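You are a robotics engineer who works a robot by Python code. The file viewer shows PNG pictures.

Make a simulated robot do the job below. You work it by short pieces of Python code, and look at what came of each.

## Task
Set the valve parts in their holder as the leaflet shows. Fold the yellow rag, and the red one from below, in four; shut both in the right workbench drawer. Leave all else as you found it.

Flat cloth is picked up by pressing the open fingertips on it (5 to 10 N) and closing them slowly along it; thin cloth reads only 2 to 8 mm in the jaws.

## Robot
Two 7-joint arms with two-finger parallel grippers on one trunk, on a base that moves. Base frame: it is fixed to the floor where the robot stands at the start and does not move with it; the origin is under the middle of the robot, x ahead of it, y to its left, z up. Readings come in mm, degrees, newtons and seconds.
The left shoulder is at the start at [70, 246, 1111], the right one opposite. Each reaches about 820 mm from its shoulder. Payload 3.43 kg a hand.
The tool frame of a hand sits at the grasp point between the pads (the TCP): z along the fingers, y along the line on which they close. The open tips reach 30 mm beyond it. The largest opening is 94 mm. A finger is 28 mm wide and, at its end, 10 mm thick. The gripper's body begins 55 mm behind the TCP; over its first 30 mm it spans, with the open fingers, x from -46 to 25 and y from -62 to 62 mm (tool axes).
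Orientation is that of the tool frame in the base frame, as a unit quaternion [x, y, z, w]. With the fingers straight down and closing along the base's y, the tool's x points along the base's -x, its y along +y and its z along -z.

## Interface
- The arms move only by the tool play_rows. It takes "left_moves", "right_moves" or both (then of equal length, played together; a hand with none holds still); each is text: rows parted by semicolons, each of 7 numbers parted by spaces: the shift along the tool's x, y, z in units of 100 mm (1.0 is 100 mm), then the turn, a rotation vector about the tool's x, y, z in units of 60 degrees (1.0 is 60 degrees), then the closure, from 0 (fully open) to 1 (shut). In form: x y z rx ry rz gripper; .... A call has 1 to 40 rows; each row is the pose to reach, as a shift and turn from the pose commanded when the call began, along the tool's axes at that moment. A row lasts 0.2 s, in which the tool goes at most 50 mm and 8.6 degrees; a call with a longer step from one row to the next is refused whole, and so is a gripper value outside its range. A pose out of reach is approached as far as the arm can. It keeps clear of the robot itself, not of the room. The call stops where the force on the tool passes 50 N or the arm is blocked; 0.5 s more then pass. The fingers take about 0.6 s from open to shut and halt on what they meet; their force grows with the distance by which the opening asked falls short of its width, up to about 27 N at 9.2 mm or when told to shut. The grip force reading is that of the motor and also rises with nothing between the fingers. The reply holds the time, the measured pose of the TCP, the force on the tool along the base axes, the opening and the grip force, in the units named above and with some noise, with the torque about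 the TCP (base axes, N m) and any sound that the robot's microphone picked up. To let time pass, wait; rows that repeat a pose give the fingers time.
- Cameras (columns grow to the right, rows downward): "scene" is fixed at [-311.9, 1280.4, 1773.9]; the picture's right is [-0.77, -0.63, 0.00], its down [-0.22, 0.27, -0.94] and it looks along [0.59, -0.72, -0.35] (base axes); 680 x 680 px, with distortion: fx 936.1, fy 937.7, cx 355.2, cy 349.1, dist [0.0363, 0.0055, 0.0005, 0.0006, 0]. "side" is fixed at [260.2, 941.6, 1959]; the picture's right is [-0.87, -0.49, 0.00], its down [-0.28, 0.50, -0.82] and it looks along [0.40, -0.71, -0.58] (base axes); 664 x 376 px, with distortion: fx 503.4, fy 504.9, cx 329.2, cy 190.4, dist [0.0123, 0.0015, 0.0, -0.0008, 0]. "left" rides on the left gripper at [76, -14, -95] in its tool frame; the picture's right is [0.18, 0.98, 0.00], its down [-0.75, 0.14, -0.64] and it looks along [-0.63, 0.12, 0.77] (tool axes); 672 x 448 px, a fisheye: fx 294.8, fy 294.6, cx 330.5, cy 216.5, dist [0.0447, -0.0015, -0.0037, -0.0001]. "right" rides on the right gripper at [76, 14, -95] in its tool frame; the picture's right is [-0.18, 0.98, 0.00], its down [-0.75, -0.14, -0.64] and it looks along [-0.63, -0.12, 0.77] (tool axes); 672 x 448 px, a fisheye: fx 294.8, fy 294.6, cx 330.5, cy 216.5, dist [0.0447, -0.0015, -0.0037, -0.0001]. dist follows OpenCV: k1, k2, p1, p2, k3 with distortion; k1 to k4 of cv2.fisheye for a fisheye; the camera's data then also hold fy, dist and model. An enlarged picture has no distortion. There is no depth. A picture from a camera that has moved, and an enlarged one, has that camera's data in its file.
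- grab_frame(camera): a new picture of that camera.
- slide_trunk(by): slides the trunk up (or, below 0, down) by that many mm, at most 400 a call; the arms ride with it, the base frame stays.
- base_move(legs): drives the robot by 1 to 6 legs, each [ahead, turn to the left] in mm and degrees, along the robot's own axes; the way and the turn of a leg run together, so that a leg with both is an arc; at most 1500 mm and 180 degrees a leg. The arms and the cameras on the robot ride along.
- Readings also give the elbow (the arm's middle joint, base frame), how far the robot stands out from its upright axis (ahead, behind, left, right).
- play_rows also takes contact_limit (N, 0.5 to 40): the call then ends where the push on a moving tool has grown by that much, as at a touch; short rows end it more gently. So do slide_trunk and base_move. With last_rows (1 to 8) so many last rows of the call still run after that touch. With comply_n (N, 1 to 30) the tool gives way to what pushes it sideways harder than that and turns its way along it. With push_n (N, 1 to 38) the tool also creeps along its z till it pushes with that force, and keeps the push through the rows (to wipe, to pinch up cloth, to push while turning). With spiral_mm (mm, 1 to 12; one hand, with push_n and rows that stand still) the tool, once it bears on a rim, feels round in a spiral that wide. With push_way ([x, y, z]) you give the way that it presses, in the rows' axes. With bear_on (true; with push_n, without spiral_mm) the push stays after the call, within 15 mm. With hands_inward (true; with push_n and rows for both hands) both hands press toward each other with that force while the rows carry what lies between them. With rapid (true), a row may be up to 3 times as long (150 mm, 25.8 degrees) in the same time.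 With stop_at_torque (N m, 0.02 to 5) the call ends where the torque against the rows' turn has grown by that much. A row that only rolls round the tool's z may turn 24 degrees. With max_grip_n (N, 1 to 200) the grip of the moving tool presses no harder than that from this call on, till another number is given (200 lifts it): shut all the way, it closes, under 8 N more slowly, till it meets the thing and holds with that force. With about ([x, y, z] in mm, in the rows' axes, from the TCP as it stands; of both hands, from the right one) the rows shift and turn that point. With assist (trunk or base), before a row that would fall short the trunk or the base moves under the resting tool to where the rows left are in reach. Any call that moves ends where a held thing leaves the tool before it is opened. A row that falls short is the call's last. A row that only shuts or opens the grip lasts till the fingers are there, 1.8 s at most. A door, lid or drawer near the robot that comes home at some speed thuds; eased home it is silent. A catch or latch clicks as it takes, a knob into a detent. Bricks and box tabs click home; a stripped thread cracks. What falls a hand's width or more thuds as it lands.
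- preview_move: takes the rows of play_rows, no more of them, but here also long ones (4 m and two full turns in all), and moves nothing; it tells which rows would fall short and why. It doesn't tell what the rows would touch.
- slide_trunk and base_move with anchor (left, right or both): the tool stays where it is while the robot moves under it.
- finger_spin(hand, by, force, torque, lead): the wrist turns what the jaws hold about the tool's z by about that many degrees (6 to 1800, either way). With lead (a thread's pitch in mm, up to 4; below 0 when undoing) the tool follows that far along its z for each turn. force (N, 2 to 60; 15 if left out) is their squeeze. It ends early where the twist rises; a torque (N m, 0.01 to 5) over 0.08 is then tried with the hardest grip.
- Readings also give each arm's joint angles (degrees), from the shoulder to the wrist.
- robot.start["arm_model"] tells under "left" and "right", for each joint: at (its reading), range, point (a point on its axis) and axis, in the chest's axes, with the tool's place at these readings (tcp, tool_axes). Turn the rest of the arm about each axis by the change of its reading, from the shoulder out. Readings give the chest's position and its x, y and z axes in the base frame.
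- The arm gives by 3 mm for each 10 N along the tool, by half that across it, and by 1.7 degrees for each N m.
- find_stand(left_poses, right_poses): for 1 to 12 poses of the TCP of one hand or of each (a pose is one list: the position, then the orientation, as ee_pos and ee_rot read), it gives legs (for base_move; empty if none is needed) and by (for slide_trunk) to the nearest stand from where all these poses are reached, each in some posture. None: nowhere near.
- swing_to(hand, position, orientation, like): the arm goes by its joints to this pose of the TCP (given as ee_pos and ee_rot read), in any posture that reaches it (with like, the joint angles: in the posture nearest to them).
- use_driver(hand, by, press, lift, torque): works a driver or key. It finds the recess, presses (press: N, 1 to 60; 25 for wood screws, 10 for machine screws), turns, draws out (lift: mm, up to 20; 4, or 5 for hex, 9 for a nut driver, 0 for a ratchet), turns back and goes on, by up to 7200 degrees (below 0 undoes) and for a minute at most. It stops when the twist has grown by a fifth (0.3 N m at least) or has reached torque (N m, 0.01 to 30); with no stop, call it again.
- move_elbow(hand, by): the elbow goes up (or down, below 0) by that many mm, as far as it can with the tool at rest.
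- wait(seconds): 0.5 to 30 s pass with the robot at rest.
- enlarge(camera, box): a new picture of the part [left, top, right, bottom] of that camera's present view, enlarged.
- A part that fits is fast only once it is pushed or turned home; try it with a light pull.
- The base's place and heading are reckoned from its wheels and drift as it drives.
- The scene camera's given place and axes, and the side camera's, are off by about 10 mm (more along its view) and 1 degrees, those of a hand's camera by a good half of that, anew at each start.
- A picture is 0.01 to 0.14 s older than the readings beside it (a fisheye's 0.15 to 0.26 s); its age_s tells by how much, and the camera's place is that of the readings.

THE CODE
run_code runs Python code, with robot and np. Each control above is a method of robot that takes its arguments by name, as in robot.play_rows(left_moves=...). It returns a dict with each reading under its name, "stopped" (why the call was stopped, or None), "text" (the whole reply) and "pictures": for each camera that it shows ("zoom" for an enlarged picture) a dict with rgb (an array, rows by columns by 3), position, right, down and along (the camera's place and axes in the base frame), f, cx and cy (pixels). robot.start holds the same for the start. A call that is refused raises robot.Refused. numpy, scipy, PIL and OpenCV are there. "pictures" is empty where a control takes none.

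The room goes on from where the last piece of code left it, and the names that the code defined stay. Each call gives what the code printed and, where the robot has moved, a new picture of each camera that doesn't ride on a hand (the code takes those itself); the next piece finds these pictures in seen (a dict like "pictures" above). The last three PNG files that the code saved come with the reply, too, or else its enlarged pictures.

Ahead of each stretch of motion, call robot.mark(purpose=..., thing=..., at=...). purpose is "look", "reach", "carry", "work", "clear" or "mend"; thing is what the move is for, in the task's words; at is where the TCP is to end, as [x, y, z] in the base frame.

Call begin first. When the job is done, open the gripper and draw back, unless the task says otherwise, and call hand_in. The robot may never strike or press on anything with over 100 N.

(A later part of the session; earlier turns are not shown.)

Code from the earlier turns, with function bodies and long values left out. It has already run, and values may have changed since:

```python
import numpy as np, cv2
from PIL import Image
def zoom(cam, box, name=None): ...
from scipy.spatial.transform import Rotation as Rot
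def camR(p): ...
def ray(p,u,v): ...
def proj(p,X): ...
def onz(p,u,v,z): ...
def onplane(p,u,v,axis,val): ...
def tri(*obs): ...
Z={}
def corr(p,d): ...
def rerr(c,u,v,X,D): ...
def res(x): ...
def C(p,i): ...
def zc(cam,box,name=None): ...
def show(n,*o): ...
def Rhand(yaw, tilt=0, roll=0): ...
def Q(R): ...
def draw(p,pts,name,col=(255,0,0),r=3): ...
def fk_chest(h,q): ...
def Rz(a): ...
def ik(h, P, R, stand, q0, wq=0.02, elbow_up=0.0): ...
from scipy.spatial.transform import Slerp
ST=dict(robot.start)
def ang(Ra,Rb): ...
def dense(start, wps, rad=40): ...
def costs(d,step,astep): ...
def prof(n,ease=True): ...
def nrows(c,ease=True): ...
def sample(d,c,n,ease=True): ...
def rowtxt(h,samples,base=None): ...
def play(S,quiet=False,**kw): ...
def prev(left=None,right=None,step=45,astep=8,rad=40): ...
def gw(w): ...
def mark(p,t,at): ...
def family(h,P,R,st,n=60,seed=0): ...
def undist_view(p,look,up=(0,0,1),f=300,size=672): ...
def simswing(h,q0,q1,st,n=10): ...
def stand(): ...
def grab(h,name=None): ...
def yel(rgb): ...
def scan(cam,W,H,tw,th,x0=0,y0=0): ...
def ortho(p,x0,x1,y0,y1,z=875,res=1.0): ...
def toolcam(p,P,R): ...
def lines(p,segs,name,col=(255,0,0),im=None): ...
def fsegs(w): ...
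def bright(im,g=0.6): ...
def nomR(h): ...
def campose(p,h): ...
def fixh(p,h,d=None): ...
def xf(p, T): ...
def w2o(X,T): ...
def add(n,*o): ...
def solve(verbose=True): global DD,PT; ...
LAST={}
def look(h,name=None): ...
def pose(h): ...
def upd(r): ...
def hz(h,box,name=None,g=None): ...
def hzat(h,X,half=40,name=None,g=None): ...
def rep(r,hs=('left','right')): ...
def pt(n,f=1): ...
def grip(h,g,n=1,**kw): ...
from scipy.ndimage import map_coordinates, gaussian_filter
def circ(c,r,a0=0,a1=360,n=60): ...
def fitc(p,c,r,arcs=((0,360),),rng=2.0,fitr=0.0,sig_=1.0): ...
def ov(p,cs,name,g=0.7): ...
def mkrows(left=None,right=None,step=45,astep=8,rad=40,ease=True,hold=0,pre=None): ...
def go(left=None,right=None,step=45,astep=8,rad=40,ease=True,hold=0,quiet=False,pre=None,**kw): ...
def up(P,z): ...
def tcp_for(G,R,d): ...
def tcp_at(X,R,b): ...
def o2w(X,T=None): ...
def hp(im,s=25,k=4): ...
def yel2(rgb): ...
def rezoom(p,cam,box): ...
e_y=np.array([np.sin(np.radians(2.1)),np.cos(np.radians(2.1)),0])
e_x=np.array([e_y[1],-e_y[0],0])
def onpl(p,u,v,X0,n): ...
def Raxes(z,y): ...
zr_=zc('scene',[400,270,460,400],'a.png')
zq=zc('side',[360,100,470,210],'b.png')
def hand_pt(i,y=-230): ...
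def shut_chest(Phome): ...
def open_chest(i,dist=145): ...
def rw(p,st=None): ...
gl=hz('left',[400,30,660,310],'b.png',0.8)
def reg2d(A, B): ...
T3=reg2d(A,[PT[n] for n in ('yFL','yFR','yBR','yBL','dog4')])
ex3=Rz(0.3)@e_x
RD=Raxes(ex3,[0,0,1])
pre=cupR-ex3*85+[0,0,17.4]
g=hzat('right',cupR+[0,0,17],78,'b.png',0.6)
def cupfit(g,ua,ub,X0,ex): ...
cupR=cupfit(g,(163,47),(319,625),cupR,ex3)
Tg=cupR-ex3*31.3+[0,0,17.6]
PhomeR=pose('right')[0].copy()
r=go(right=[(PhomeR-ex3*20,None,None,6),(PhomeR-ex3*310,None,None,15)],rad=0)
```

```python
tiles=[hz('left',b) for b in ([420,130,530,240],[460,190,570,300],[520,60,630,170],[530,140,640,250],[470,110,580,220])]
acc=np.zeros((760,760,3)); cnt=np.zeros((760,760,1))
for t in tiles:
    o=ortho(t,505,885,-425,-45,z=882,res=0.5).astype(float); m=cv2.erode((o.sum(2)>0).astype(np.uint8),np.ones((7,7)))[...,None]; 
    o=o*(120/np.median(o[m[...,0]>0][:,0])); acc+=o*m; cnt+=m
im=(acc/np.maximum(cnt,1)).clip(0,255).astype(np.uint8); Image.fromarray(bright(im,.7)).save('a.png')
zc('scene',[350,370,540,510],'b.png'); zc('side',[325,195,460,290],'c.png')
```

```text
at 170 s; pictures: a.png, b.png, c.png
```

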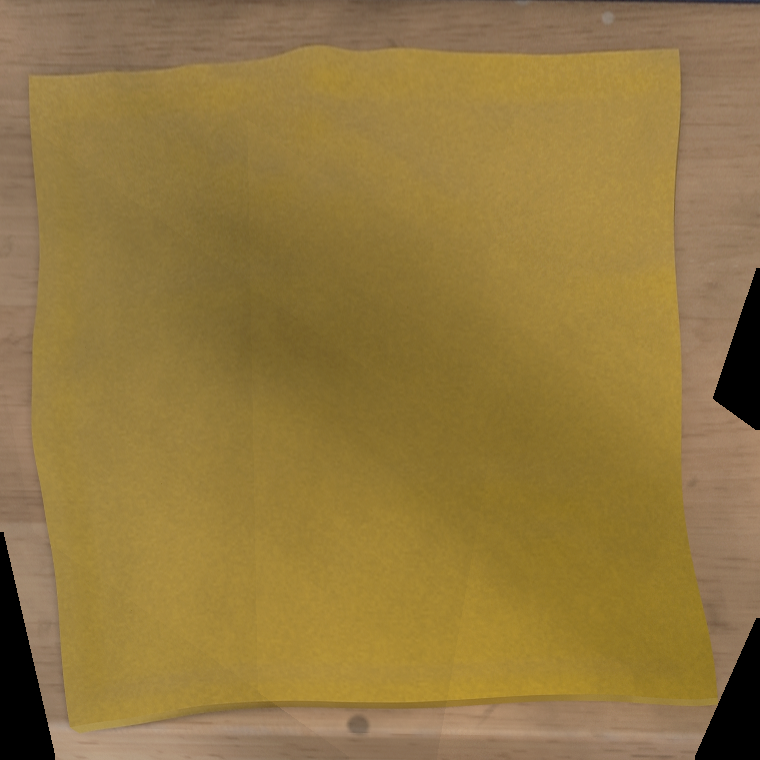

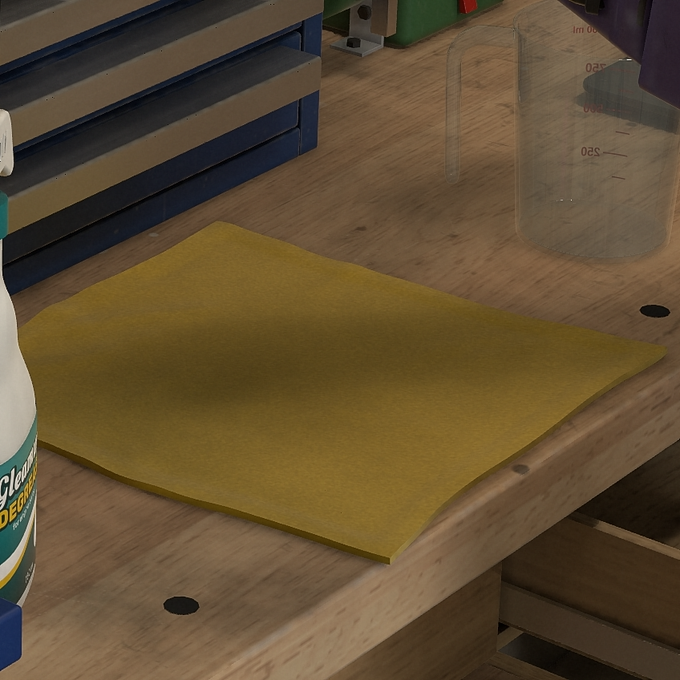

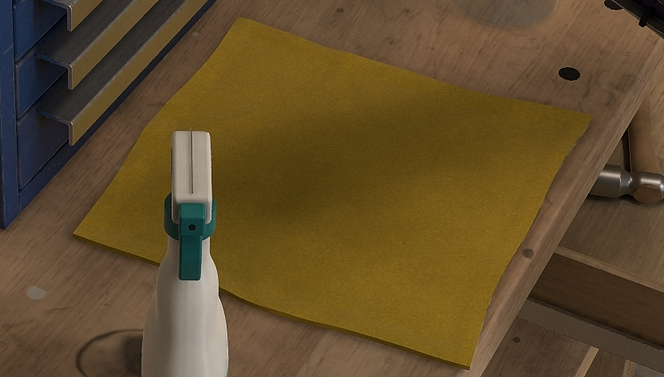

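```python
s1_=xf(zc('scene',[345,400,425,480],'a.png'),-T3); d1_=xf(zc('side',[325,195,395,255],'b.png'),-T3)
look('left'); l1_=hzat('left',[850,-215,885],45,'c.png',0.8)
def faredge(p,ys,z,x0=820,x1=885):
    out=[]
    for y in ys:
        xs=np.arange(x0,x1,0.25); uv=proj(p,np.stack([xs,np.full_like(xs,y),np.full_like(xs,z)],1))
        hsv=cv2.cvtColor(cv2.GaussianBlur(p['rgb'],(3,3),0),cv2.COLOR_RGB2HSV).astype(float)
        v=map_coordinates(hsv[...,1],uv.T[::-1],order=1); h=map_coordinates(hsv[...,0],uv.T[::-1],order=1)
        m=(v>(v[:20].mean()*0.87))&(h>17)&(h<30); k=np.argmin(m); out.append(xs[k])
    return np.array(out)
ys=np.arange(-100,-380,-15.); print(ys)
for p in (s1_,d1_,l1_): print(faredge(p,ys,882.3))
```

```text
[-100. -115. -130. -145. -160. -175. -190. -205. -220. -235. -250. -265. -280. -295. -310. -325. -340. -355. -370.]
[825.  830.8 831.  831.2 846.2 855.5 858.2 861.  859.8 860.2 860.2 859.  858.  857.5 857.2 857.  857.8 859.  858.8]
[848.2 848.5 850.  851.2 853.  820.  820.  820.  823.2 858.8 858.2 856.8 856.  855.2 855.  855.2 856.5 857.2 857.8]
[848.8 848.2 850.8 853.  852.8 854.5 858.5 861.  859.8 860.  860.8 859.2 858.8 858.5 857.8 820.  820.  820.  820. ]
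at 170 s; pictures: a.png, b.png, c.png
```

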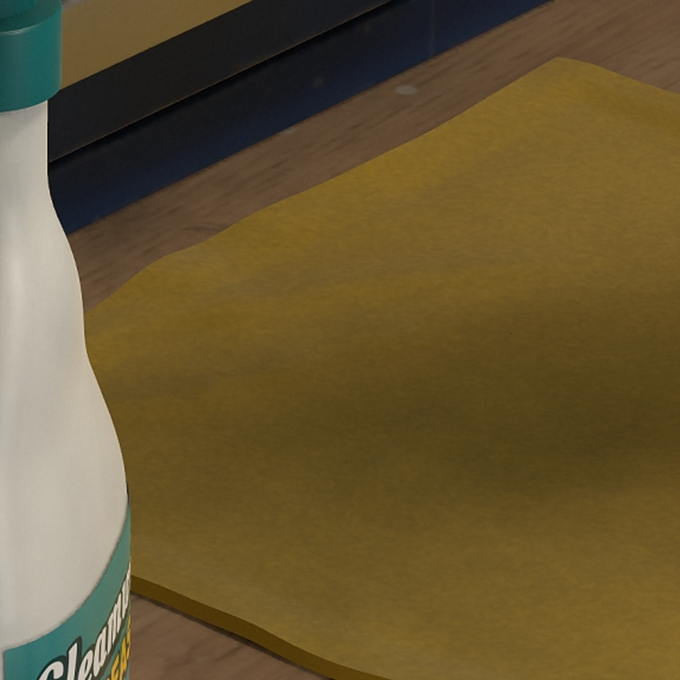

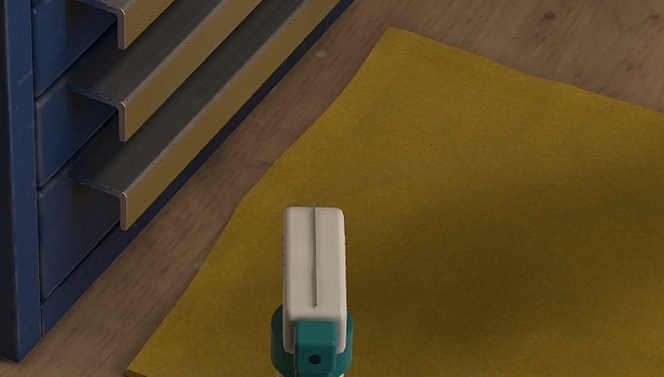

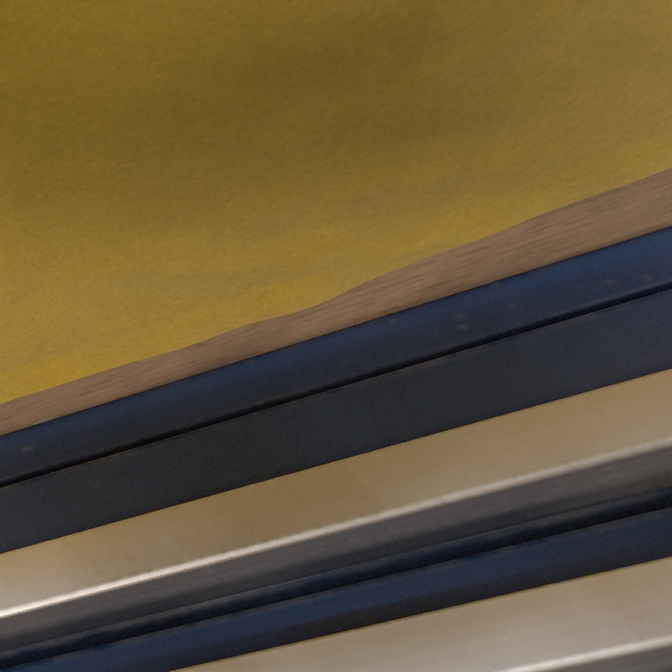

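```python
st=stand(); P,R=pose('right'); q=np.array(ST['right_joint angles'])
P1=P-ex3*45; P2=np.array([215,-660,990.])
for Pp in (P1,(P1+P2)/2,P2):
    q,e,pts=ik('right',Pp,RD,st,q,wq=0.05); print(q,e,pts[3])
q2=q.copy()
Pt=np.array([420,-690,1090.]); Rt=Rhand(-10,25)
F=family('right',Pt,Rt,st,50)
for qq,e,m in sorted(F,key=lambda f:-f[2])[:8]: print('  ',np.round(qq),np.round(e),round(m))
sl=Slerp([0,1],Rot.from_matrix([RD,Rt]))
for s_ in np.linspace(0,1,8):
    q,e,pts=ik('right',P2*(1-s_)+s_*Pt,sl(s_).as_matrix(),st,q,wq=0.05); print(np.round(q),round(e,1),pts[3])
```

```text
[  35.7   59.7   49.5   95.6 -133.2  101.3   29.4] 0.011661872721778136 [ -40.6 -748.2 1073.9]
[  45.2   83.6   52.8  120.4 -133.1   80.4   38.2] 0.07990754730758984 [-111.3 -756.5 1167.5]
[  45.1  107.1   67.1  139.8 -131.1   60.4   54.1] 0.08039811011180753 [-174.8 -713.1 1253.1]
   [127.  56.  57. 121. -70. -69.  58.] [  26. -780. 1316.] 23
   [120.  59.  65. 121. -71. -74.  60.] [  26. -787. 1295.] 23
   [103.  61.  83. 121. -73. -84.  62.] [  27. -794. 1254.] 23
   [ 91.  61.  96. 121. -74. -90.  64.] [  30. -796. 1226.] 23
   [ 86.  61. 102. 121. -74. -93.  65.] [  31. -796. 1213.] 23
   [  65.   56.  125.  121.  -76. -107.   68.] [  43. -789. 1157.] 22
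   [ 148.   43.   33.  121.   92.   50. -157.] [  39. -738. 1395.] 15
   [ 152.   37.   27.  121.  100.   43. -158.] [  47. -716. 1420.] 14
[  45.  107.   67.  140. -131.   60.   54.] 0.0 [-174.9 -713.  1253.2]
[  47.  111.   78.  143. -125.   39.   59.] 0.0 [-181.2 -703.8 1267.6]
[  47.  111.   92.  144. -125.   20.   69.] 4.9 [-175.6 -708.6 1271. ]
[  25.  110.  125.  144. -126.    5.   82.] 3.8 [-145.5 -727.3 1296.8]
[ 26. 102. 139. 142. -91. -23.  59.] 0.2 [-132.7 -744.7 1265.7]
[ 37.  84. 141. 137. -86. -59.  63.] 0.1 [ -93.6 -769.2 1192.5]
[ 51.  68. 134. 130. -81. -87.  66.] 0.1 [ -24.6 -784.5 1154.7]
[  64.   55.  126.  121.  -76. -108.   68.] 0.1 [  43.4 -788.6 1154.8]
at 170 s; pictures: none, as the robot has not moved
```

```python
w=[(P-ex3*42,RD,None,20),(np.array([200,-650,905.]),None),(Pt,Rt,gw(50))]
r=prev(right=[x[:3] for x in w],rad=40); assert 'every row' in r['text']
mark('look','right end of the bench (second retainer)',Pt)
r=go(right=w,pre=(gw(50),1),rad=40)
look('right','a.png'); hz('right',[200,60,440,260],'b.png',0.7)
```

```text
19 rows: every row is in reach
t 175.8 stopped: None
  right [419.9, -686.3, 1087.81] z [0.41, -0.075, -0.909] w 50.4 gf 0.0 F [-0.1, 10.4, 0.4] M [-1.2, -0.07, -0.53] elb [33.0, -797.0, 1231.0] q [ 94.  60.  93. 121. -74. -90.  64.]
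  | right joints allow a turn about the tool's z of: [110.0, -240.0]
  chest [106.3, -263.0, 1218.8]
at 176 s; pictures: scene, side, a.png, b.png
```

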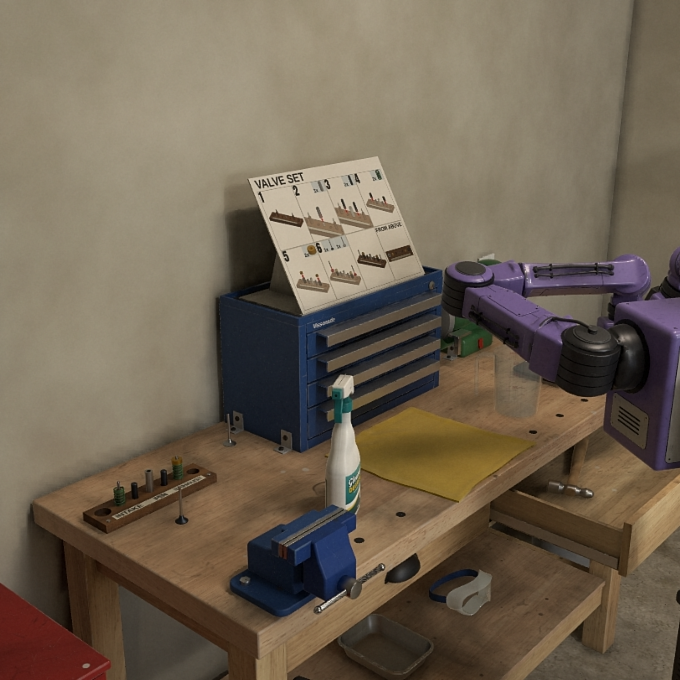

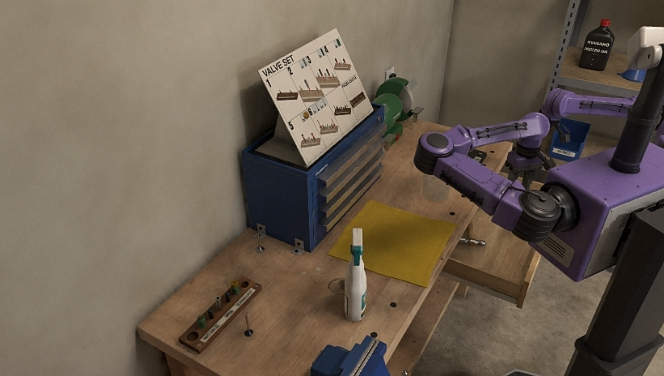

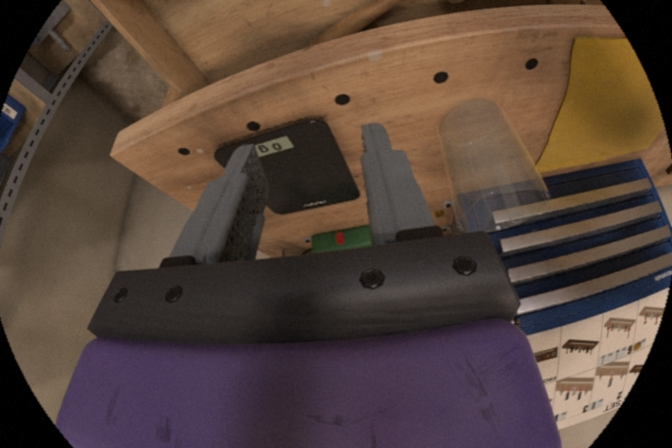

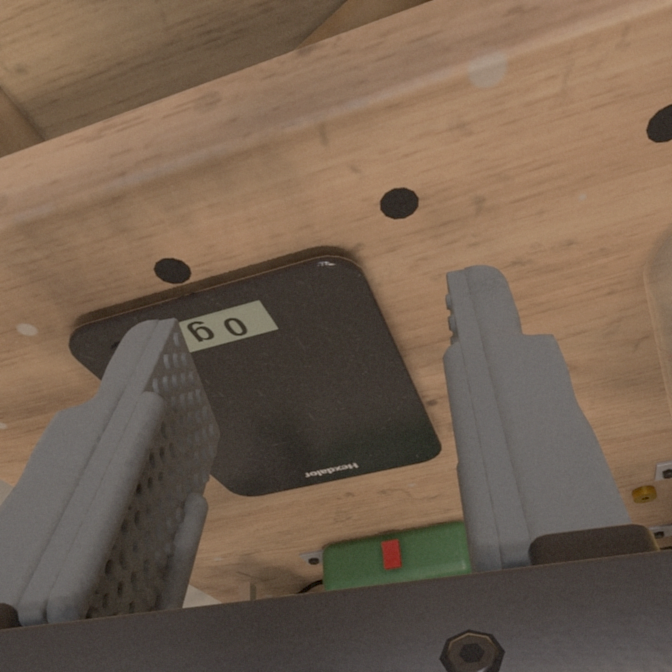

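```python
gr=hz('right',[405,180,475,250],'a.png',0.7); gw_=hz('right',[340,130,520,270],'b.png',0.7)
print(onz(gr,336,316,886))
sg=zc('scene',[425,250,535,370],'c.png')
```

```text
[ 946.3 -580.6  886. ]
at 176 s; pictures: a.png, b.png, c.png
```

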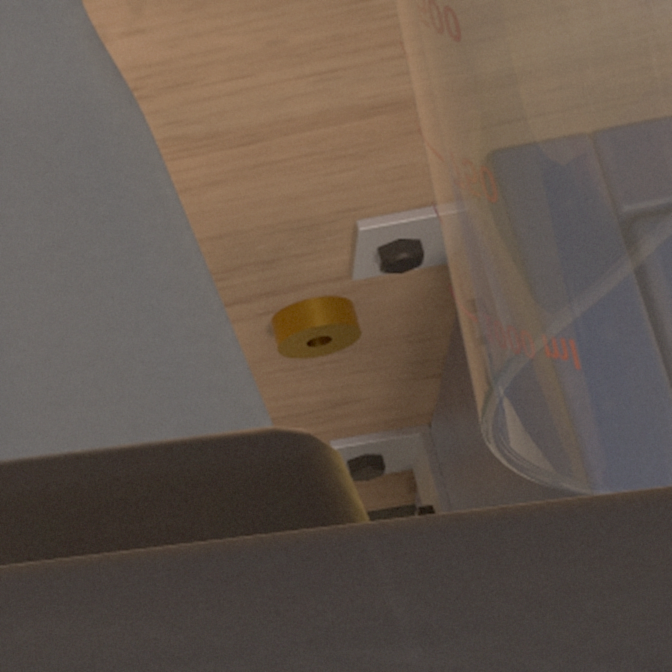

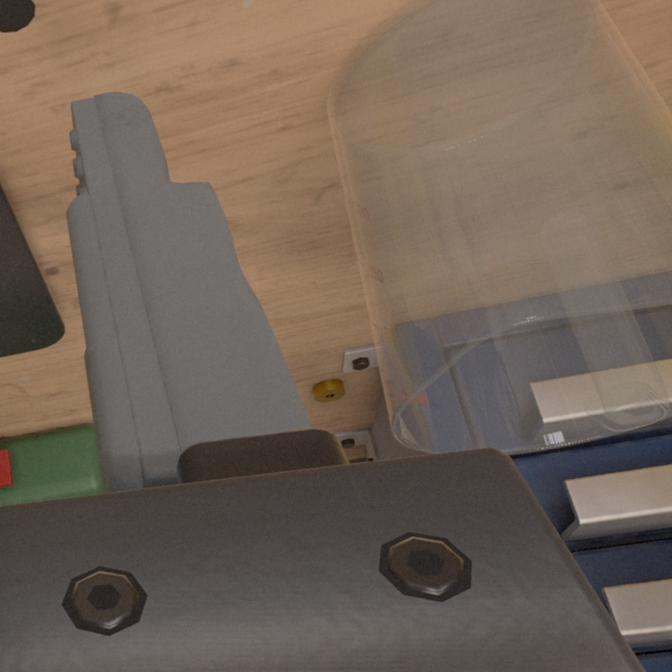

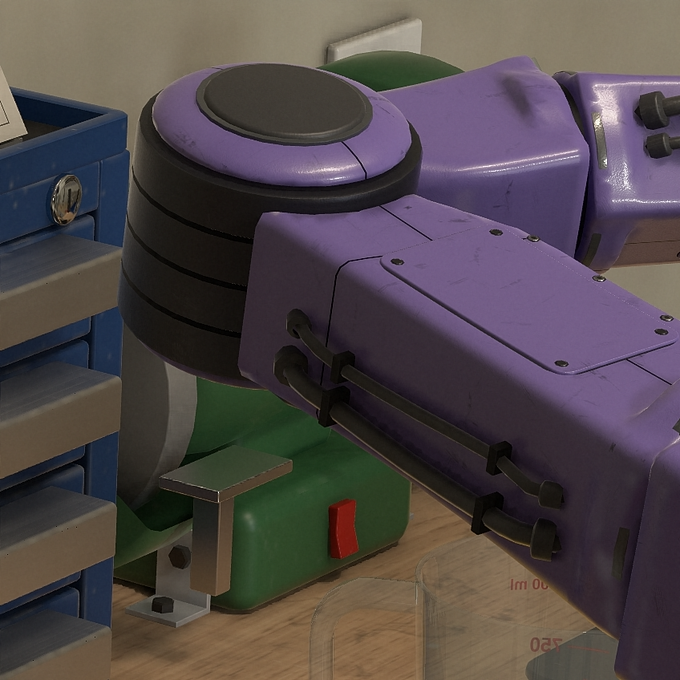

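```python
def S3(n,*o): X,e=tri(*o); X=w2o(X,T3); print(n,X,np.round(e,1)); return X
S3('rest near-front',(zr_,490,349),(zq,243,130)); S3('rest far-front',(zr_,557,320),(zq,270,117)); S3('post bottom',(zr_,482,443),(zq,236,175)); S3('switch',(zr_,605,383),(zq,272,126))
S3('chest top FR',(zr_,405,0),(zq,226,19)); S3('handle right end',(zr_,402,125),(zq,235,83))
print('chest bottom FR',w2o(onz(zr_,384,607,878.3),T3),'base corner',w2o(onz(zr_,505,460,878.3),T3),w2o(onz(zr_,665,400,878.3),T3),'bracket',w2o(onz(zr_,405,456,880),T3),w2o(onz(zr_,448,473,880),T3))
print('ret',onz(gr,319,342,886.5),'bracket',onz(gr,358,224,881),onz(gr,352,279,881),onz(gr,448,264,881),'chest side',onz(gr,431,422,878.3),'chest corner',onz(gr,488,152,878.3))
print('grinder base',onz(gw_,100,426,878.3), 'jug base',[onz(gw_,*uv,879) for uv in [(328,100),(420,145),(590,0)]])
sg2=Z['s2']; Image.fromarray(bright(C(sg2,0)['rgb'],.8)).save('a.png'); Image.fromarray(cv2.resize(bright(zq['rgb'][:220,150:420],.8),None,fx=3,fy=3,interpolation=cv2.INTER_CUBIC)).save('b.png')
```

```text
rest near-front [ 924.6 -686.8  963.9] [3.4 3.4]
rest far-front [ 899.4 -706.2  979.1] [2.5 2.5]
post bottom [ 918.5 -668.   918. ] [0.8 0.8]
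switch [ 935.4 -812.2  907.3] [0.3 0.3]
chest top FR [ 889.1 -540.4 1177.7] [0. 0.]
handle right end [ 853.4 -488.9 1136.9] [0.3 0.3]
chest bottom FR [ 887.4 -540.3  878.3] base corner [ 953.7 -747.2  878.3] [ 938.8 -879.9  878.3] bracket [ 994.1 -714.8  880. ] [ 963.2 -708.3  880. ]
ret [ 960.3 -584.7  886.5] bracket [ 904.2 -575.1  881. ] [ 936.3 -575.8  881. ] [ 938.2 -552.9  881. ] chest side [1056.7 -550.7  878.3] chest corner [ 884.5 -546.3  878.3]
grinder base [ 957.4 -745.3  878.3] jug base [array([ 658.5, -587. ,  879. ]), array([ 705.7, -547.2,  879. ]), array([ 641.1, -493.8,  879. ])]
at 176 s; pictures: a.png, b.png
```

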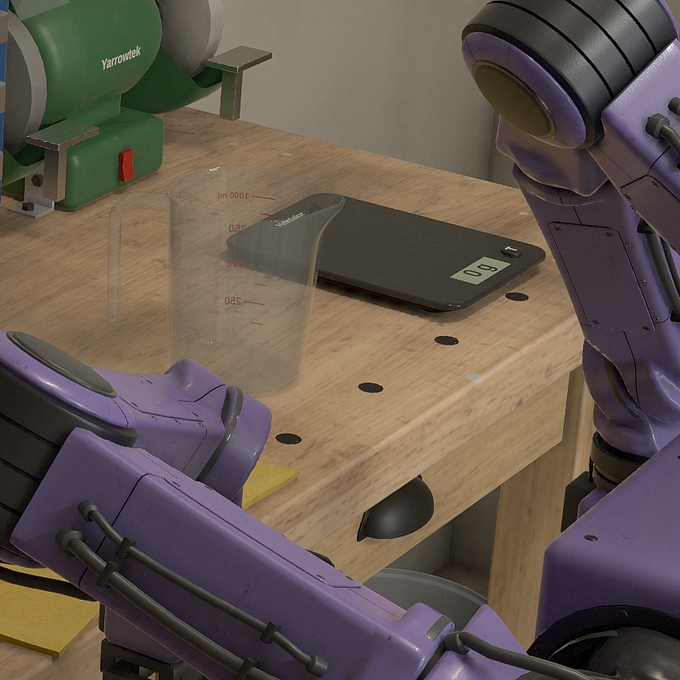

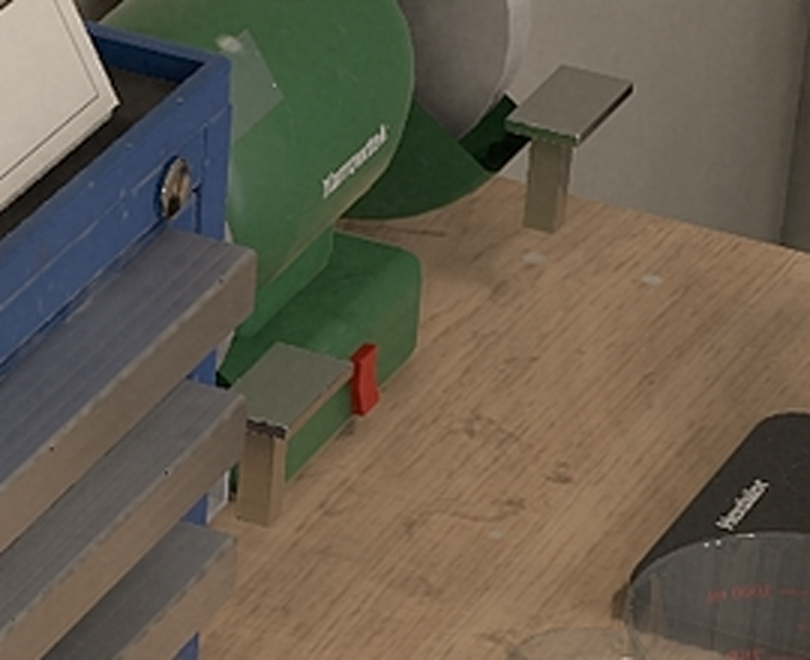

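```python
o,d=ray(zq,423,205); c0=o2w([660,-552,0],T3); t=((c0[:2]-o[:2])@d[:2])/(d[:2]@d[:2]); print('jug rim',o+t*d)
mark('reach','valve part: second retainer',[935,-590,950])
r=upd(robot.base_move(legs=[[198,0],[0,9]])); rep(r); print(stand())
look('right','a.png'); look('left','b.png')
```

```text
jug rim [ 661.  -561.8 1016.5]
t 179.0 stopped: None
  left [569.63, -504.77, 1084.6] z [-0.004, 0.003, -1.0] w 40.5 gf 0.0 F [1.3, -0.9, 0.3] M [0.13, 0.19, 0.0] elb [724.0, -205.0, 1274.0] q [ 102.   26.   91.  123.  -43. -108.  119.]
  right [646.71, -744.01, 1087.86] z [0.417, -0.011, -0.909] w 50.4 gf 0.1 F [-1.8, 9.9, 0.6] M [-1.13, -0.25, -0.49] elb [281.0, -913.0, 1232.0] q [ 94.  60.  93. 121. -74. -90.  65.]
  chest [271.1, -374.8, 1218.8]
(271.1, -374.8, -25.291394928219173, 1218.8)
at 179 s; pictures: scene, side, a.png, b.png
```

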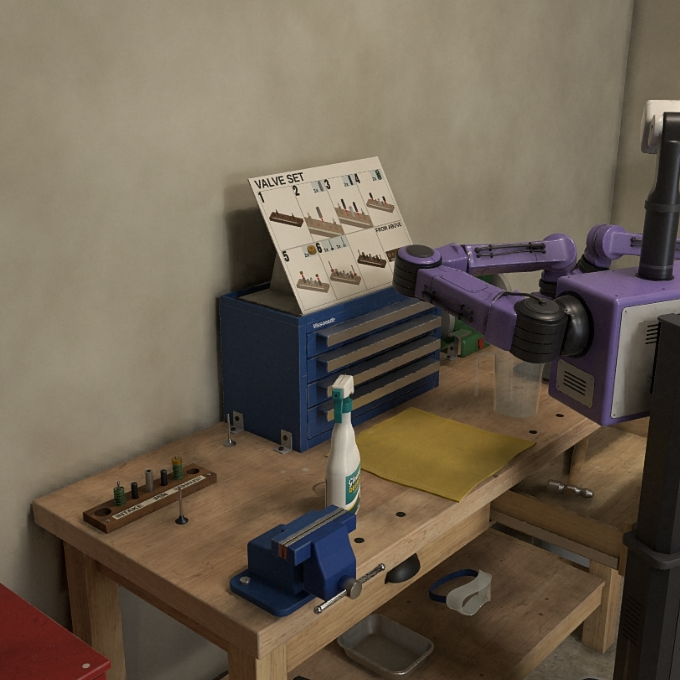

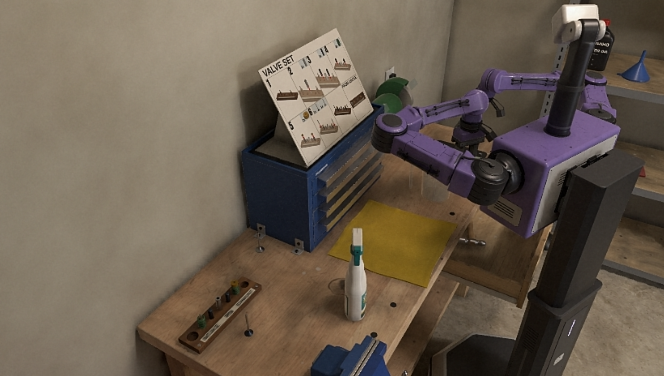

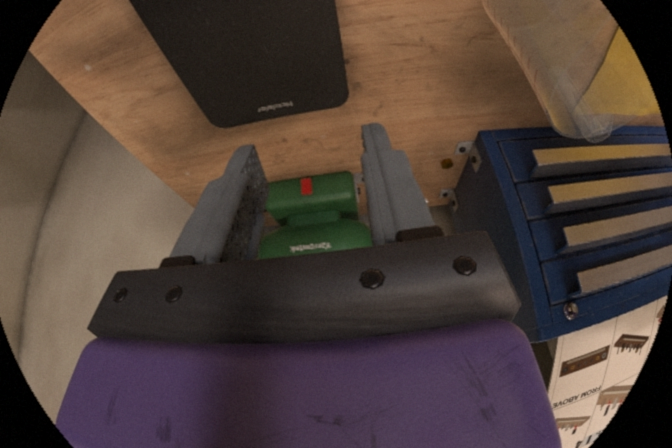

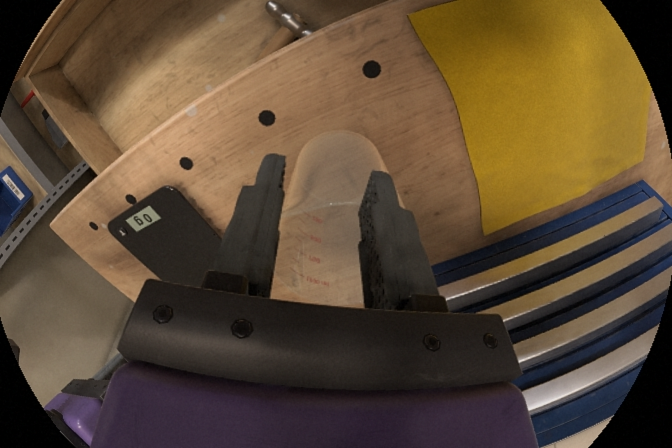

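```python
ga=hz('right',[415,110,545,230],'a.png',0.7); gb=hz('right',[255,140,395,270],'b.png',0.7); gj=hz('left',[240,40,420,310],'c.png',0.8)
```

```text
at 179 s; pictures: a.png, b.png, c.png
```

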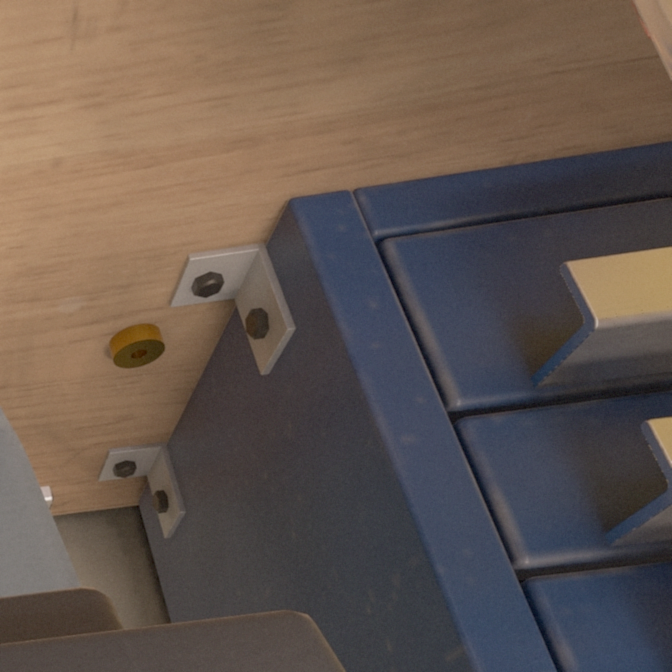

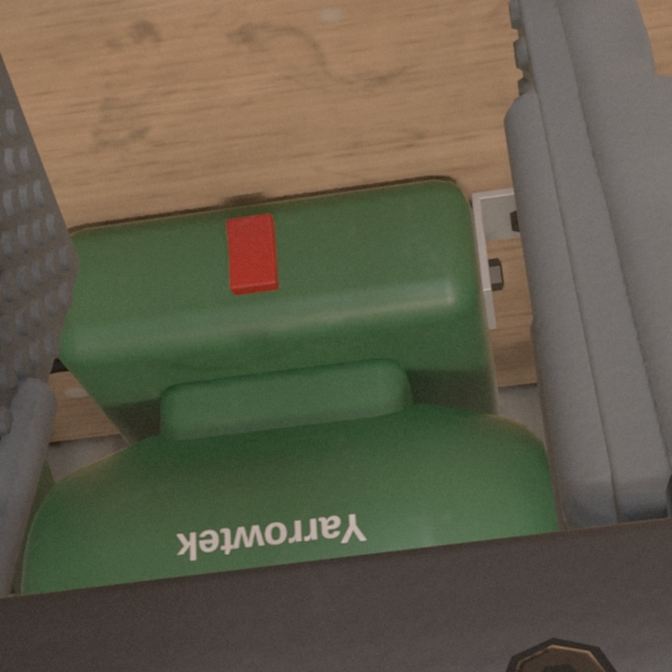

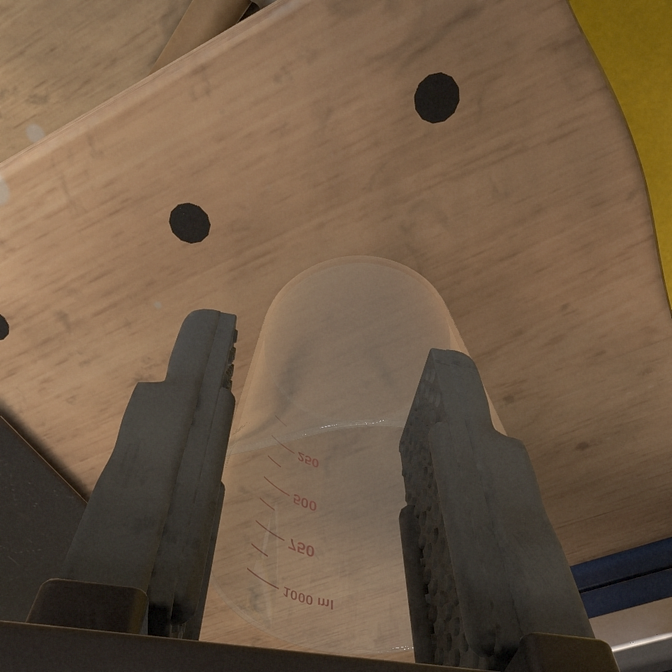

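```python
Lf=LAST['left']
A=[onz(gj,437,98,878.3),onz(gj,190,223,878.3),onz(Lf,186,163,878.3),onz(Lf,408,15,882),onz(Lf,484,235,882)]
T4=reg2d(A,[PT[n] for n in ('dog3','dog4','dog5','yFR','yBR')])
def S4(n,*o): X,e=tri(*o); X=w2o(X,T4); print(n,X,np.round(e,1)); return X
rest=[S4('rest',(zr_,*a),(zq,*b)) for a,b in [((503,307),(242.3,114)),((557,320),(267.3,121.7)),((490,349),(245,142.3))]]
S4('post bottom',(zr_,484,443),(zq,238,175)); S4('switch',(zr_,605,383),(zq,272,126)); S4('chest top FR',(zr_,405,0),(zq,226,19)); S4('shield',(zr_,510,108),(zq,244,29))
print('chest bottom FR',w2o(onz(zr_,384,607,878.3),T4))
print('RIGHT cam: ret',onz(ga,138,354,886.5),'chest corner',onz(ga,291,199,878.3),'side',onz(ga,165,445,878.3),'bracket',onz(ga,190,256,881),onz(ga,171,305,881),'handle end',onz(ga,565,264,944))
print('grinder base',onz(gb,460,182,878.3),onz(gb,75,232,878.3),'switch',onz(gb,252,254,907))
print('jug',[onz(gj,*uv,879) for uv in [(272,305),(360,256),(455,325)]],'rim',[onz(gj,*uv,1017) for uv in [(226,455),(340,424),(212,600),(300,645),(410,648)]])
```

```text
T [16.1, -15.86, -1.11] res [ 1.5 -1.6  0.4 -2.4 -1.8 -0.4 -0.1  2.8 -0.   1.6]
rest [ 929.6 -698.   978.8] [0.2 0.2]
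rest [ 896.  -694.7  980. ] [0.5 0.5]
rest [ 899.5 -641.2  978.1] [0.3 0.3]
post bottom [ 914.4 -662.5  919.6] [0.3 0.3]
switch [ 936.  -808.6  907.3] [0.3 0.3]
chest top FR [ 886.6 -537.4 1177.7] [0. 0.]
shield [ 943.2 -717.2 1075.9] [0.6 0.6]
chest bottom FR [ 884.8 -537.3  878.3]
RIGHT cam: ret [ 959.3 -580.   886.5] chest corner [ 884.6 -539.7  878.3] side [1060.7 -545.4  878.3] bracket [ 905.  -570.3  881. ] [ 935.2 -570.6  881. ] handle end [ 852.9 -489.8  944. ]
grinder base [ 950.4 -740.9  878.3] [ 945.1 -880.7  878.3] switch [ 931.3 -812.1  907. ]
jug [array([ 620. , -560.6,  879. ]), array([ 616.6, -510.6,  879. ]), array([ 671.6, -482.7,  879. ])] rim [array([ 601.9, -556.6, 1017. ]), array([ 607.2, -518.8, 1017. ]), array([ 662. , -601.3, 1017. ]), array([ 704.2, -585.2, 1017. ]), array([ 727.5, -544.8, 1017. ])]
at 179 s; pictures: none, as the robot has not moved
```

```python
def boxpts(x,y,z,st=8):
    g=[np.linspace(a,b,max(2,int(abs(b-a)/st)+1)) for a,b in (x,y,z)]; X=np.stack(np.meshgrid(*g,indexing='ij'),-1)
    m=np.ones(X.shape[:3],bool); m[1:-1,1:-1,1:-1]=False; return X[m]
def cyl(r,z0,z1): return np.array([[r*np.cos(a),r*np.sin(a),z] for z in np.arange(z0,z1+1,10) for a in np.linspace(0,6.283,20)])
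def gmodel(h,w,full=True):
    s=1 if h=='right' else -1; F=[]
    for sy in (-1,1): F+=[boxpts((-14,14),(sy*w/2,sy*(w/2+10)),(10,30)),boxpts((-15,15),(sy*w/2,sy*(w/2+14)),(-55,10))]
    B=[boxpts((-46 if full else -25,25),(-62,62),(-85,-55)),boxpts((-25,25),(-60,60),(-102,-85)),boxpts((-46,-22),(-28,28),(-108,-55)),cyl(38,-135,-105),boxpts((68,103),(s*-1,s*30),(-124,-86)),boxpts((30,72),(-5*s,25*s),(-128,-108)),cyl(48,-175,-135),cyl(66,-235,-175),cyl(45,-265,-245)]
    return np.vstack(F),np.vstack(B)
def dbox(X,lo,hi):
    d=np.maximum(np.array(lo)-X,X-np.array(hi)); return np.linalg.norm(np.maximum(d,0),axis=1)+np.minimum(d.max(1),0)
def dcyl(X,c,r,z0,z1):
    d=np.stack([np.hypot(X[:,0]-c[0],X[:,1]-c[1])-r,np.maximum(z0-X[:,2],X[:,2]-z1)],1); return np.linalg.norm(np.maximum(d,0),axis=1)+np.minimum(d.max(1),0)
OB={'chest':lambda X:dbox(X,(885,-540,870),(1140,-60,1180)),'handles':lambda X:dbox(X,(853,-490,943),(890,-100,1138)),'rest':lambda X:dbox(X,(896,-698,972),(934,-640,980)),
'post':lambda X:dbox(X,(904,-679,917),(922,-659,975)),'guard':lambda X:dbox(X,(928,-690,895),(1110,-649,1095)),'shield':lambda X:dbox(X,(895,-718,1070),(955,-632,1115)),'gbody':lambda X:dbox(X,(930,-900,870),(1100,-700,1070)),
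'jug':lambda X:dcyl(X,(663,-538),65,870,1022),'jugh':lambda X:dbox(X,(715,-520,905),(755,-485,1015)),'scale':lambda X:dbox(X,(560,-930,870),(795,-730,900)),'bracket':lambda X:dbox(X,(905,-571,870),(936,-540,888))}
def clear(P,R,M):
    F,B=M; X=np.vstack([F,B])@R.T+P; d={k:f(X).min() for k,f in OB.items()}; d['bench']=(B@R.T+P)[:,2].min()-878.3
    k=min(d,key=d.get); return d[k],k,d
K2=np.array([959.3,-580,886.5])
def Rgen(yaw,tilt,spin): return Rhand(yaw,tilt)@Rot.from_euler('z',spin,degrees=True).as_matrix()
out=[]
for full in (True,False):
  M=gmodel('right',94,full); res=[]
  for spin in (-120,-105,-90,-75,-60,60,75,90,105,120):
    for tilt in (50,55,60,65,70,75,80):
      for yaw in (0,5,10,15,20,25):
        R=Rgen(yaw,tilt,spin); Fw=M[0]@R.T; low=Fw[Fw[:,2]<Fw[:,2].min()+0.5].mean(0)
        for dy in ((-8,0,8) if abs(spin)==90 else (0,)):
            P=K2+[0,dy,0]-low; d,k,_=clear(P,R,M); res.append((round(d,1),k,yaw,tilt,spin,dy))
  print(sorted(res,reverse=True)[:8])
M=gmodel('right',30,False); res=[]
for spin in (0,180):
    for tilt in range(30,75,5):
        for yaw in range(0,50,3):
            R=Rgen(yaw,tilt,spin); Fw=M[0]@R.T; low=Fw[Fw[:,2]<Fw[:,2].min()+0.5].mean(0); P=K2+[0,0,-7.5]-low; d,k,_=clear(P,R,M); res.append((round(d,1),k,yaw,tilt,spin))
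print('grasp',sorted(res,reverse=True)[:5])
```

```text
[(np.float64(6.3), 'bracket', 20, 70, -75, 0), (np.float64(4.7), 'bracket', 20, 75, -75, 0), (np.float64(3.6), 'rest', 20, 80, -90, -8), (np.float64(3.6), 'jug', 10, 65, -90, -8), (np.float64(3.4), 'chest', 5, 60, -90, -8), (np.float64(3.1), 'jug', 15, 70, -75, 0), (np.float64(2.6), 'post', 25, 80, -90, 0), (np.float64(2.5), 'rest', 25, 70, -75, 0)]
[(np.float64(6.3), 'bracket', 20, 70, -75, 0), (np.float64(4.9), 'chest', 5, 60, -90, -8), (np.float64(4.7), 'bracket', 20, 75, -75, 0), (np.float64(3.9), 'jug', 15, 80, -75, 0), (np.float64(3.8), 'rest', 5, 55, -90, -8), (np.float64(3.6), 'rest', 20, 80, -90, -8), (np.float64(3.6), 'jug', 10, 65, -90, -8), (np.float64(3.1), 'jug', 15, 70, -75, 0)]
grasp [(np.float64(-1.5), 'bracket', 15, 65, 180), (np.float64(-2.9), 'post', 18, 60, 180), (np.float64(-3.0), 'post', 18, 65, 180), (np.float64(-3.1), 'bracket', 18, 70, 180), (np.float64(-4.6), 'guard', 18, 55, 180)]
at 179 s; pictures: none, as the robot has not moved
```

```python
from scipy.optimize import minimize
OB['bracket']=lambda X:np.minimum(dcyl(X,(920,-556),7,870,887),dbox(X,(905,-546,870),(936,-540,925)))
MS={w:gmodel('right',w,True) for w in (94,70)}
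def dragpose(x,w=94):
    R=Rgen(*x[:3]); Fw=MS[w][0]@R.T; wt=np.exp(-(Fw[:,2]-Fw[:,2].min())/0.5); low=(Fw*wt[:,None]).sum(0)/wt.sum(); low[2]=Fw[:,2].min()
    return K2+[x[3],x[4],0]-low,R
for w in (94,70):
  for x0 in ([20,70,-75,0,0],[20,78,-90,0,-3],[8,62,-90,0,-5],[10,78,90,0,-3],[20,75,105,0,0],[15,75,75,0,0]):
    def f(x):
        P,R=dragpose(x,w); d=clear(P,R,MS[w])[2]; v=np.array(list(d.values())); return -(-1.0*np.log(np.exp(-v/1.0).sum()))+3*max(0,np.hypot(x[3],x[4])-5)
    s=minimize(f,x0,method='Nelder-Mead',options=dict(initial_simplex=np.array(x0)+np.vstack([np.zeros(5),np.diag([4,4,5,-3,3])]),maxfev=350))
    P,R=dragpose(s.x,w); d=clear(P,R,MS[w])[2]; print(w,s.x,P,{k:round(float(v),1) for k,v in d.items() if v<25})
```

```text
94 [ 16.8  67.6 -73.1  -4.9  -0.6] [ 950.2 -585.3  952.1] {'chest': 12.0, 'rest': 10.5, 'post': 16.5, 'guard': 12.6, 'jug': 12.3, 'bracket': 11.8}
94 [ 19.7  76.9 -83.5   1.9  -4.6] [ 948.9 -582.3  950. ] {'chest': 17.0, 'rest': 10.2, 'post': 10.7, 'guard': 24.0, 'jug': 11.2, 'bracket': 9.1, 'bench': 21.3}
94 [  9.   63.4 -92.8  -1.2  -4.9] [ 957.8 -590.3  951.5] {'chest': 5.4, 'rest': 5.9, 'post': 16.1, 'shield': 20.8, 'jug': 7.0, 'bracket': 23.1}
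94 [12.3 88.9 80.1  0.3  1.5] [ 968.5 -580.6  949.4] {'chest': 10.9, 'handles': 4.7, 'rest': 1.2, 'post': 10.7, 'guard': 2.9, 'jug': 2.1, 'bracket': 17.8, 'bench': 6.8}
94 [20.  76.4 95.  -2.8  4.1] [ 943.1 -573.5  949.9] {'chest': 10.3, 'handles': 20.5, 'rest': 1.5, 'post': 20.3, 'guard': 14.6, 'jug': 2.7, 'bracket': 4.7, 'bench': 20.7}
94 [15.1 81.9 75.2  2.2  0.8] [ 959.7 -578.6  950.1] {'chest': 1.8, 'handles': 7.7, 'rest': 0.8, 'post': 6.0, 'guard': 10.7, 'jug': 1.6, 'bench': 13.8}
70 [ 18.8  64.7 -74.8  -5.   -0.6] [ 947.2 -581.4  941.9] {'chest': 12.0, 'rest': 11.8, 'post': 14.2, 'guard': 17.8, 'jug': 14.1, 'bracket': 11.8}
70 [ 20.8  75.4 -90.   -2.8   1.2] [ 941.8 -584.4  937.6] {'chest': 14.7, 'rest': 11.8, 'post': 14.1, 'jug': 13.6, 'bracket': 12.6, 'bench': 13.2}
70 [ 10.8  65.3 -94.9   0.6  -5. ] [ 953.2 -593.7  940.9] {'chest': 8.3, 'rest': 4.2, 'post': 13.8, 'jug': 6.0}
70 [15.7 83.7 81.9  4.   1.2] [ 962.1 -586.7  937.9] {'chest': 17.9, 'handles': 17.2, 'rest': -1.0, 'post': 4.0, 'guard': 6.5, 'jug': 9.3, 'bench': 1.2}
70 [19.7 77.7 99.2 -3.3 -3.7] [ 943.  -581.7  938.5] {'chest': 15.1, 'rest': -1.1, 'post': 10.3, 'guard': 6.2, 'jug': 7.5, 'bracket': 7.2, 'bench': 5.0}
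70 [16.6 76.  74.   1.   1.1] [ 946.8 -583.9  939.5] {'chest': 8.1, 'handles': 22.5, 'rest': 0.6, 'post': 2.1, 'guard': 18.7, 'jug': 2.2, 'bench': 10.0}
at 179 s; pictures: none, as the robot has not moved
```

```python
xd=[20.5,75,-90,-2.5,0.5]; Pd,Rd=dragpose(xd,70); ad=np.array([np.cos(np.radians(xd[0])),np.sin(np.radians(xd[0])),0]); print(Pd)
Ppre=Pd-ad*105+[0,0,16]
w=[(Ppre-ad*35+[0,-15,45],Rd,gw(70)),(Ppre,None,None,25)]
S=mkrows(right=w+[(Pd+[0,0,10],None),(Pd,None),(Pd-ad*135,None)],step=12,astep=4,rad=20)['right']
print([ (round(clear(P,R,MS[70])[0]),clear(P,R,MS[70])[1][:4]) for P,R,g in S[::2]])
r=prev(right=[x[:3] for x in w]+[(Pd+[0,0,10],None),(Pd,None),(Pd-ad*135,None)],rad=20); assert 'every row' in r['text']
mark('reach','valve part: second retainer',Pd)
r=go(right=w,rad=30,astep=6.5)
look('right','a.png'); g=hz('right',[150,20,450,280],'b.png',0.7)
```

```text
[ 941.9 -585.1  937.7]
[(101, 'jug'), (95, 'jug'), (88, 'jug'), (80, 'jug'), (73, 'jug'), (67, 'jug'), (57, 'jug'), (44, 'jug'), (30, 'jug'), (19, 'jug'), (16, 'jug'), (20, 'jug'), (25, 'jug'), (32, 'jug'), (41, 'jug'), (36, 'jug'), (15, 'jug'), (12, 'jug'), (12, 'jug'), (12, 'jug'), (7, 'rest'), (10, 'rest'), (12, 'jug'), (12, 'jug'), (12, 'jug'), (14, 'benc'), (14, 'benc')]
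23 rows: every row is in reach
t 183.9 stopped: None
  right [843.32, -621.52, 954.17] z [0.904, 0.338, -0.26] w 70.4 gf 0.0 F [-6.7, 14.4, 1.4] M [-0.46, -0.07, -1.91] elb [372.0, -825.0, 1060.0] q [  52.   29.  105.   86. -165.  -14.  -39.]
  | right joints allow a turn about the tool's z of: [280.0, -130.0]
  chest [270.8, -374.7, 1218.8]
at 184 s; pictures: scene, side, a.png, b.png
```

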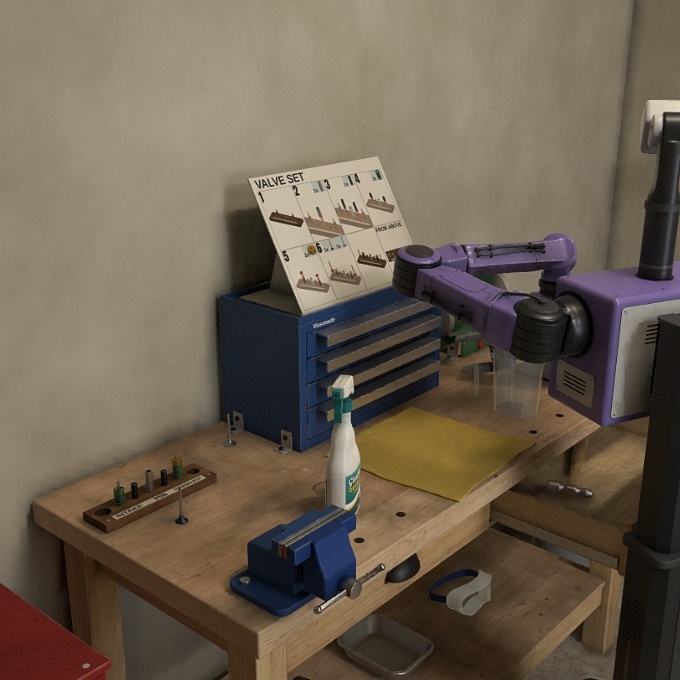

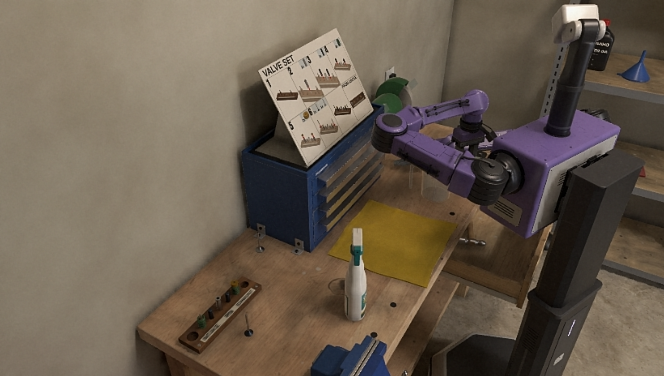

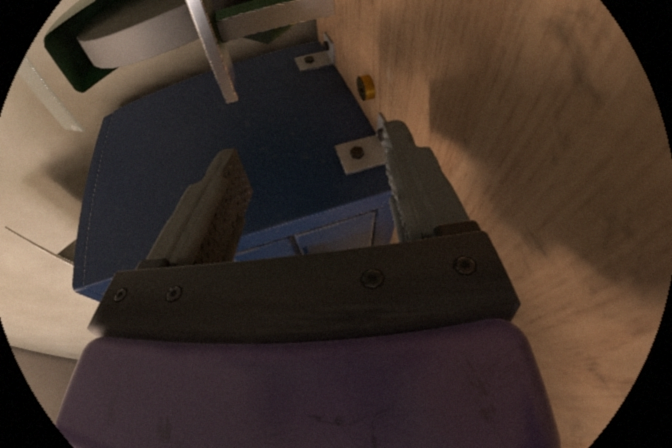

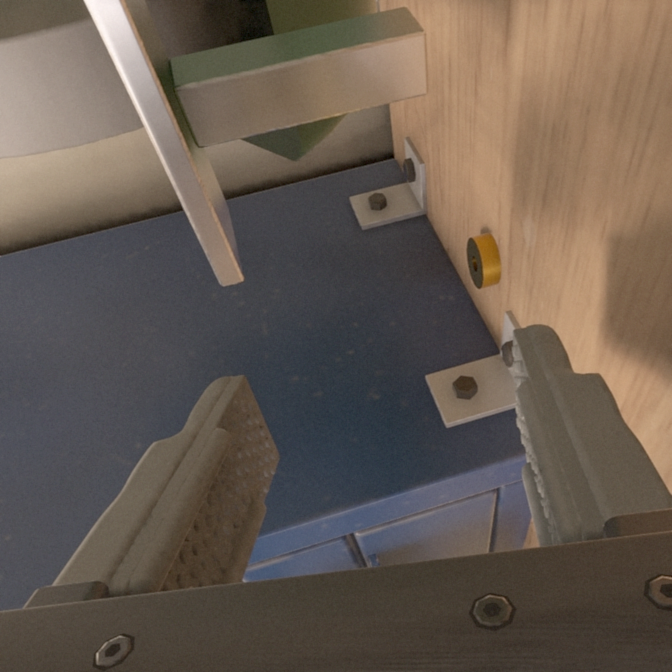

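```python
zr4=xf(zr_,-T4)
print(proj(g,[899.5,-641.2,978.1]),proj(g,K2),proj(g,[914.4,-662.5,919.6]))
show('ret',(g,475,264),(ga,138,354)); print(onz(g,475,264,886.5))
o,d=ray(g,221,286); 
def o2wp(p,T): return xf(p,T)
X,e=tri((xf(g,T4),221,286),(zr_,490,349)); print('rest corner',w2o(X,T4),e)
X,e=tri((xf(g,T4),427,94),(zr_,485,444)); print('post corner',w2o(X,T4),e)
show('bolt',(g,465,387),(ga,257,322))
r=prev(right=[(Pd+[0,0,5],Rd),(Pd-[0,0,2],None),(Pd-ad*140,None)],rad=5,step=15)
```

```text
[216.9 270. ] [474.7 258. ] [416.5  89.9]
ret [ 954.7 -581.2  888.7] [0.7 0.7]
[ 958.8 -577.5  886.5]
rest corner [ 897.5 -638.3  979. ] [0.49185554289739347, 0.4918555428975327]
post corner [ 913.  -662.1  918.6] [1.0636893487346046, 1.0636893487345338]
bolt [ 919.6 -548.6  905.1] [0. 0.]
19 rows: every row is in reach
at 184 s; pictures: scene, side
```

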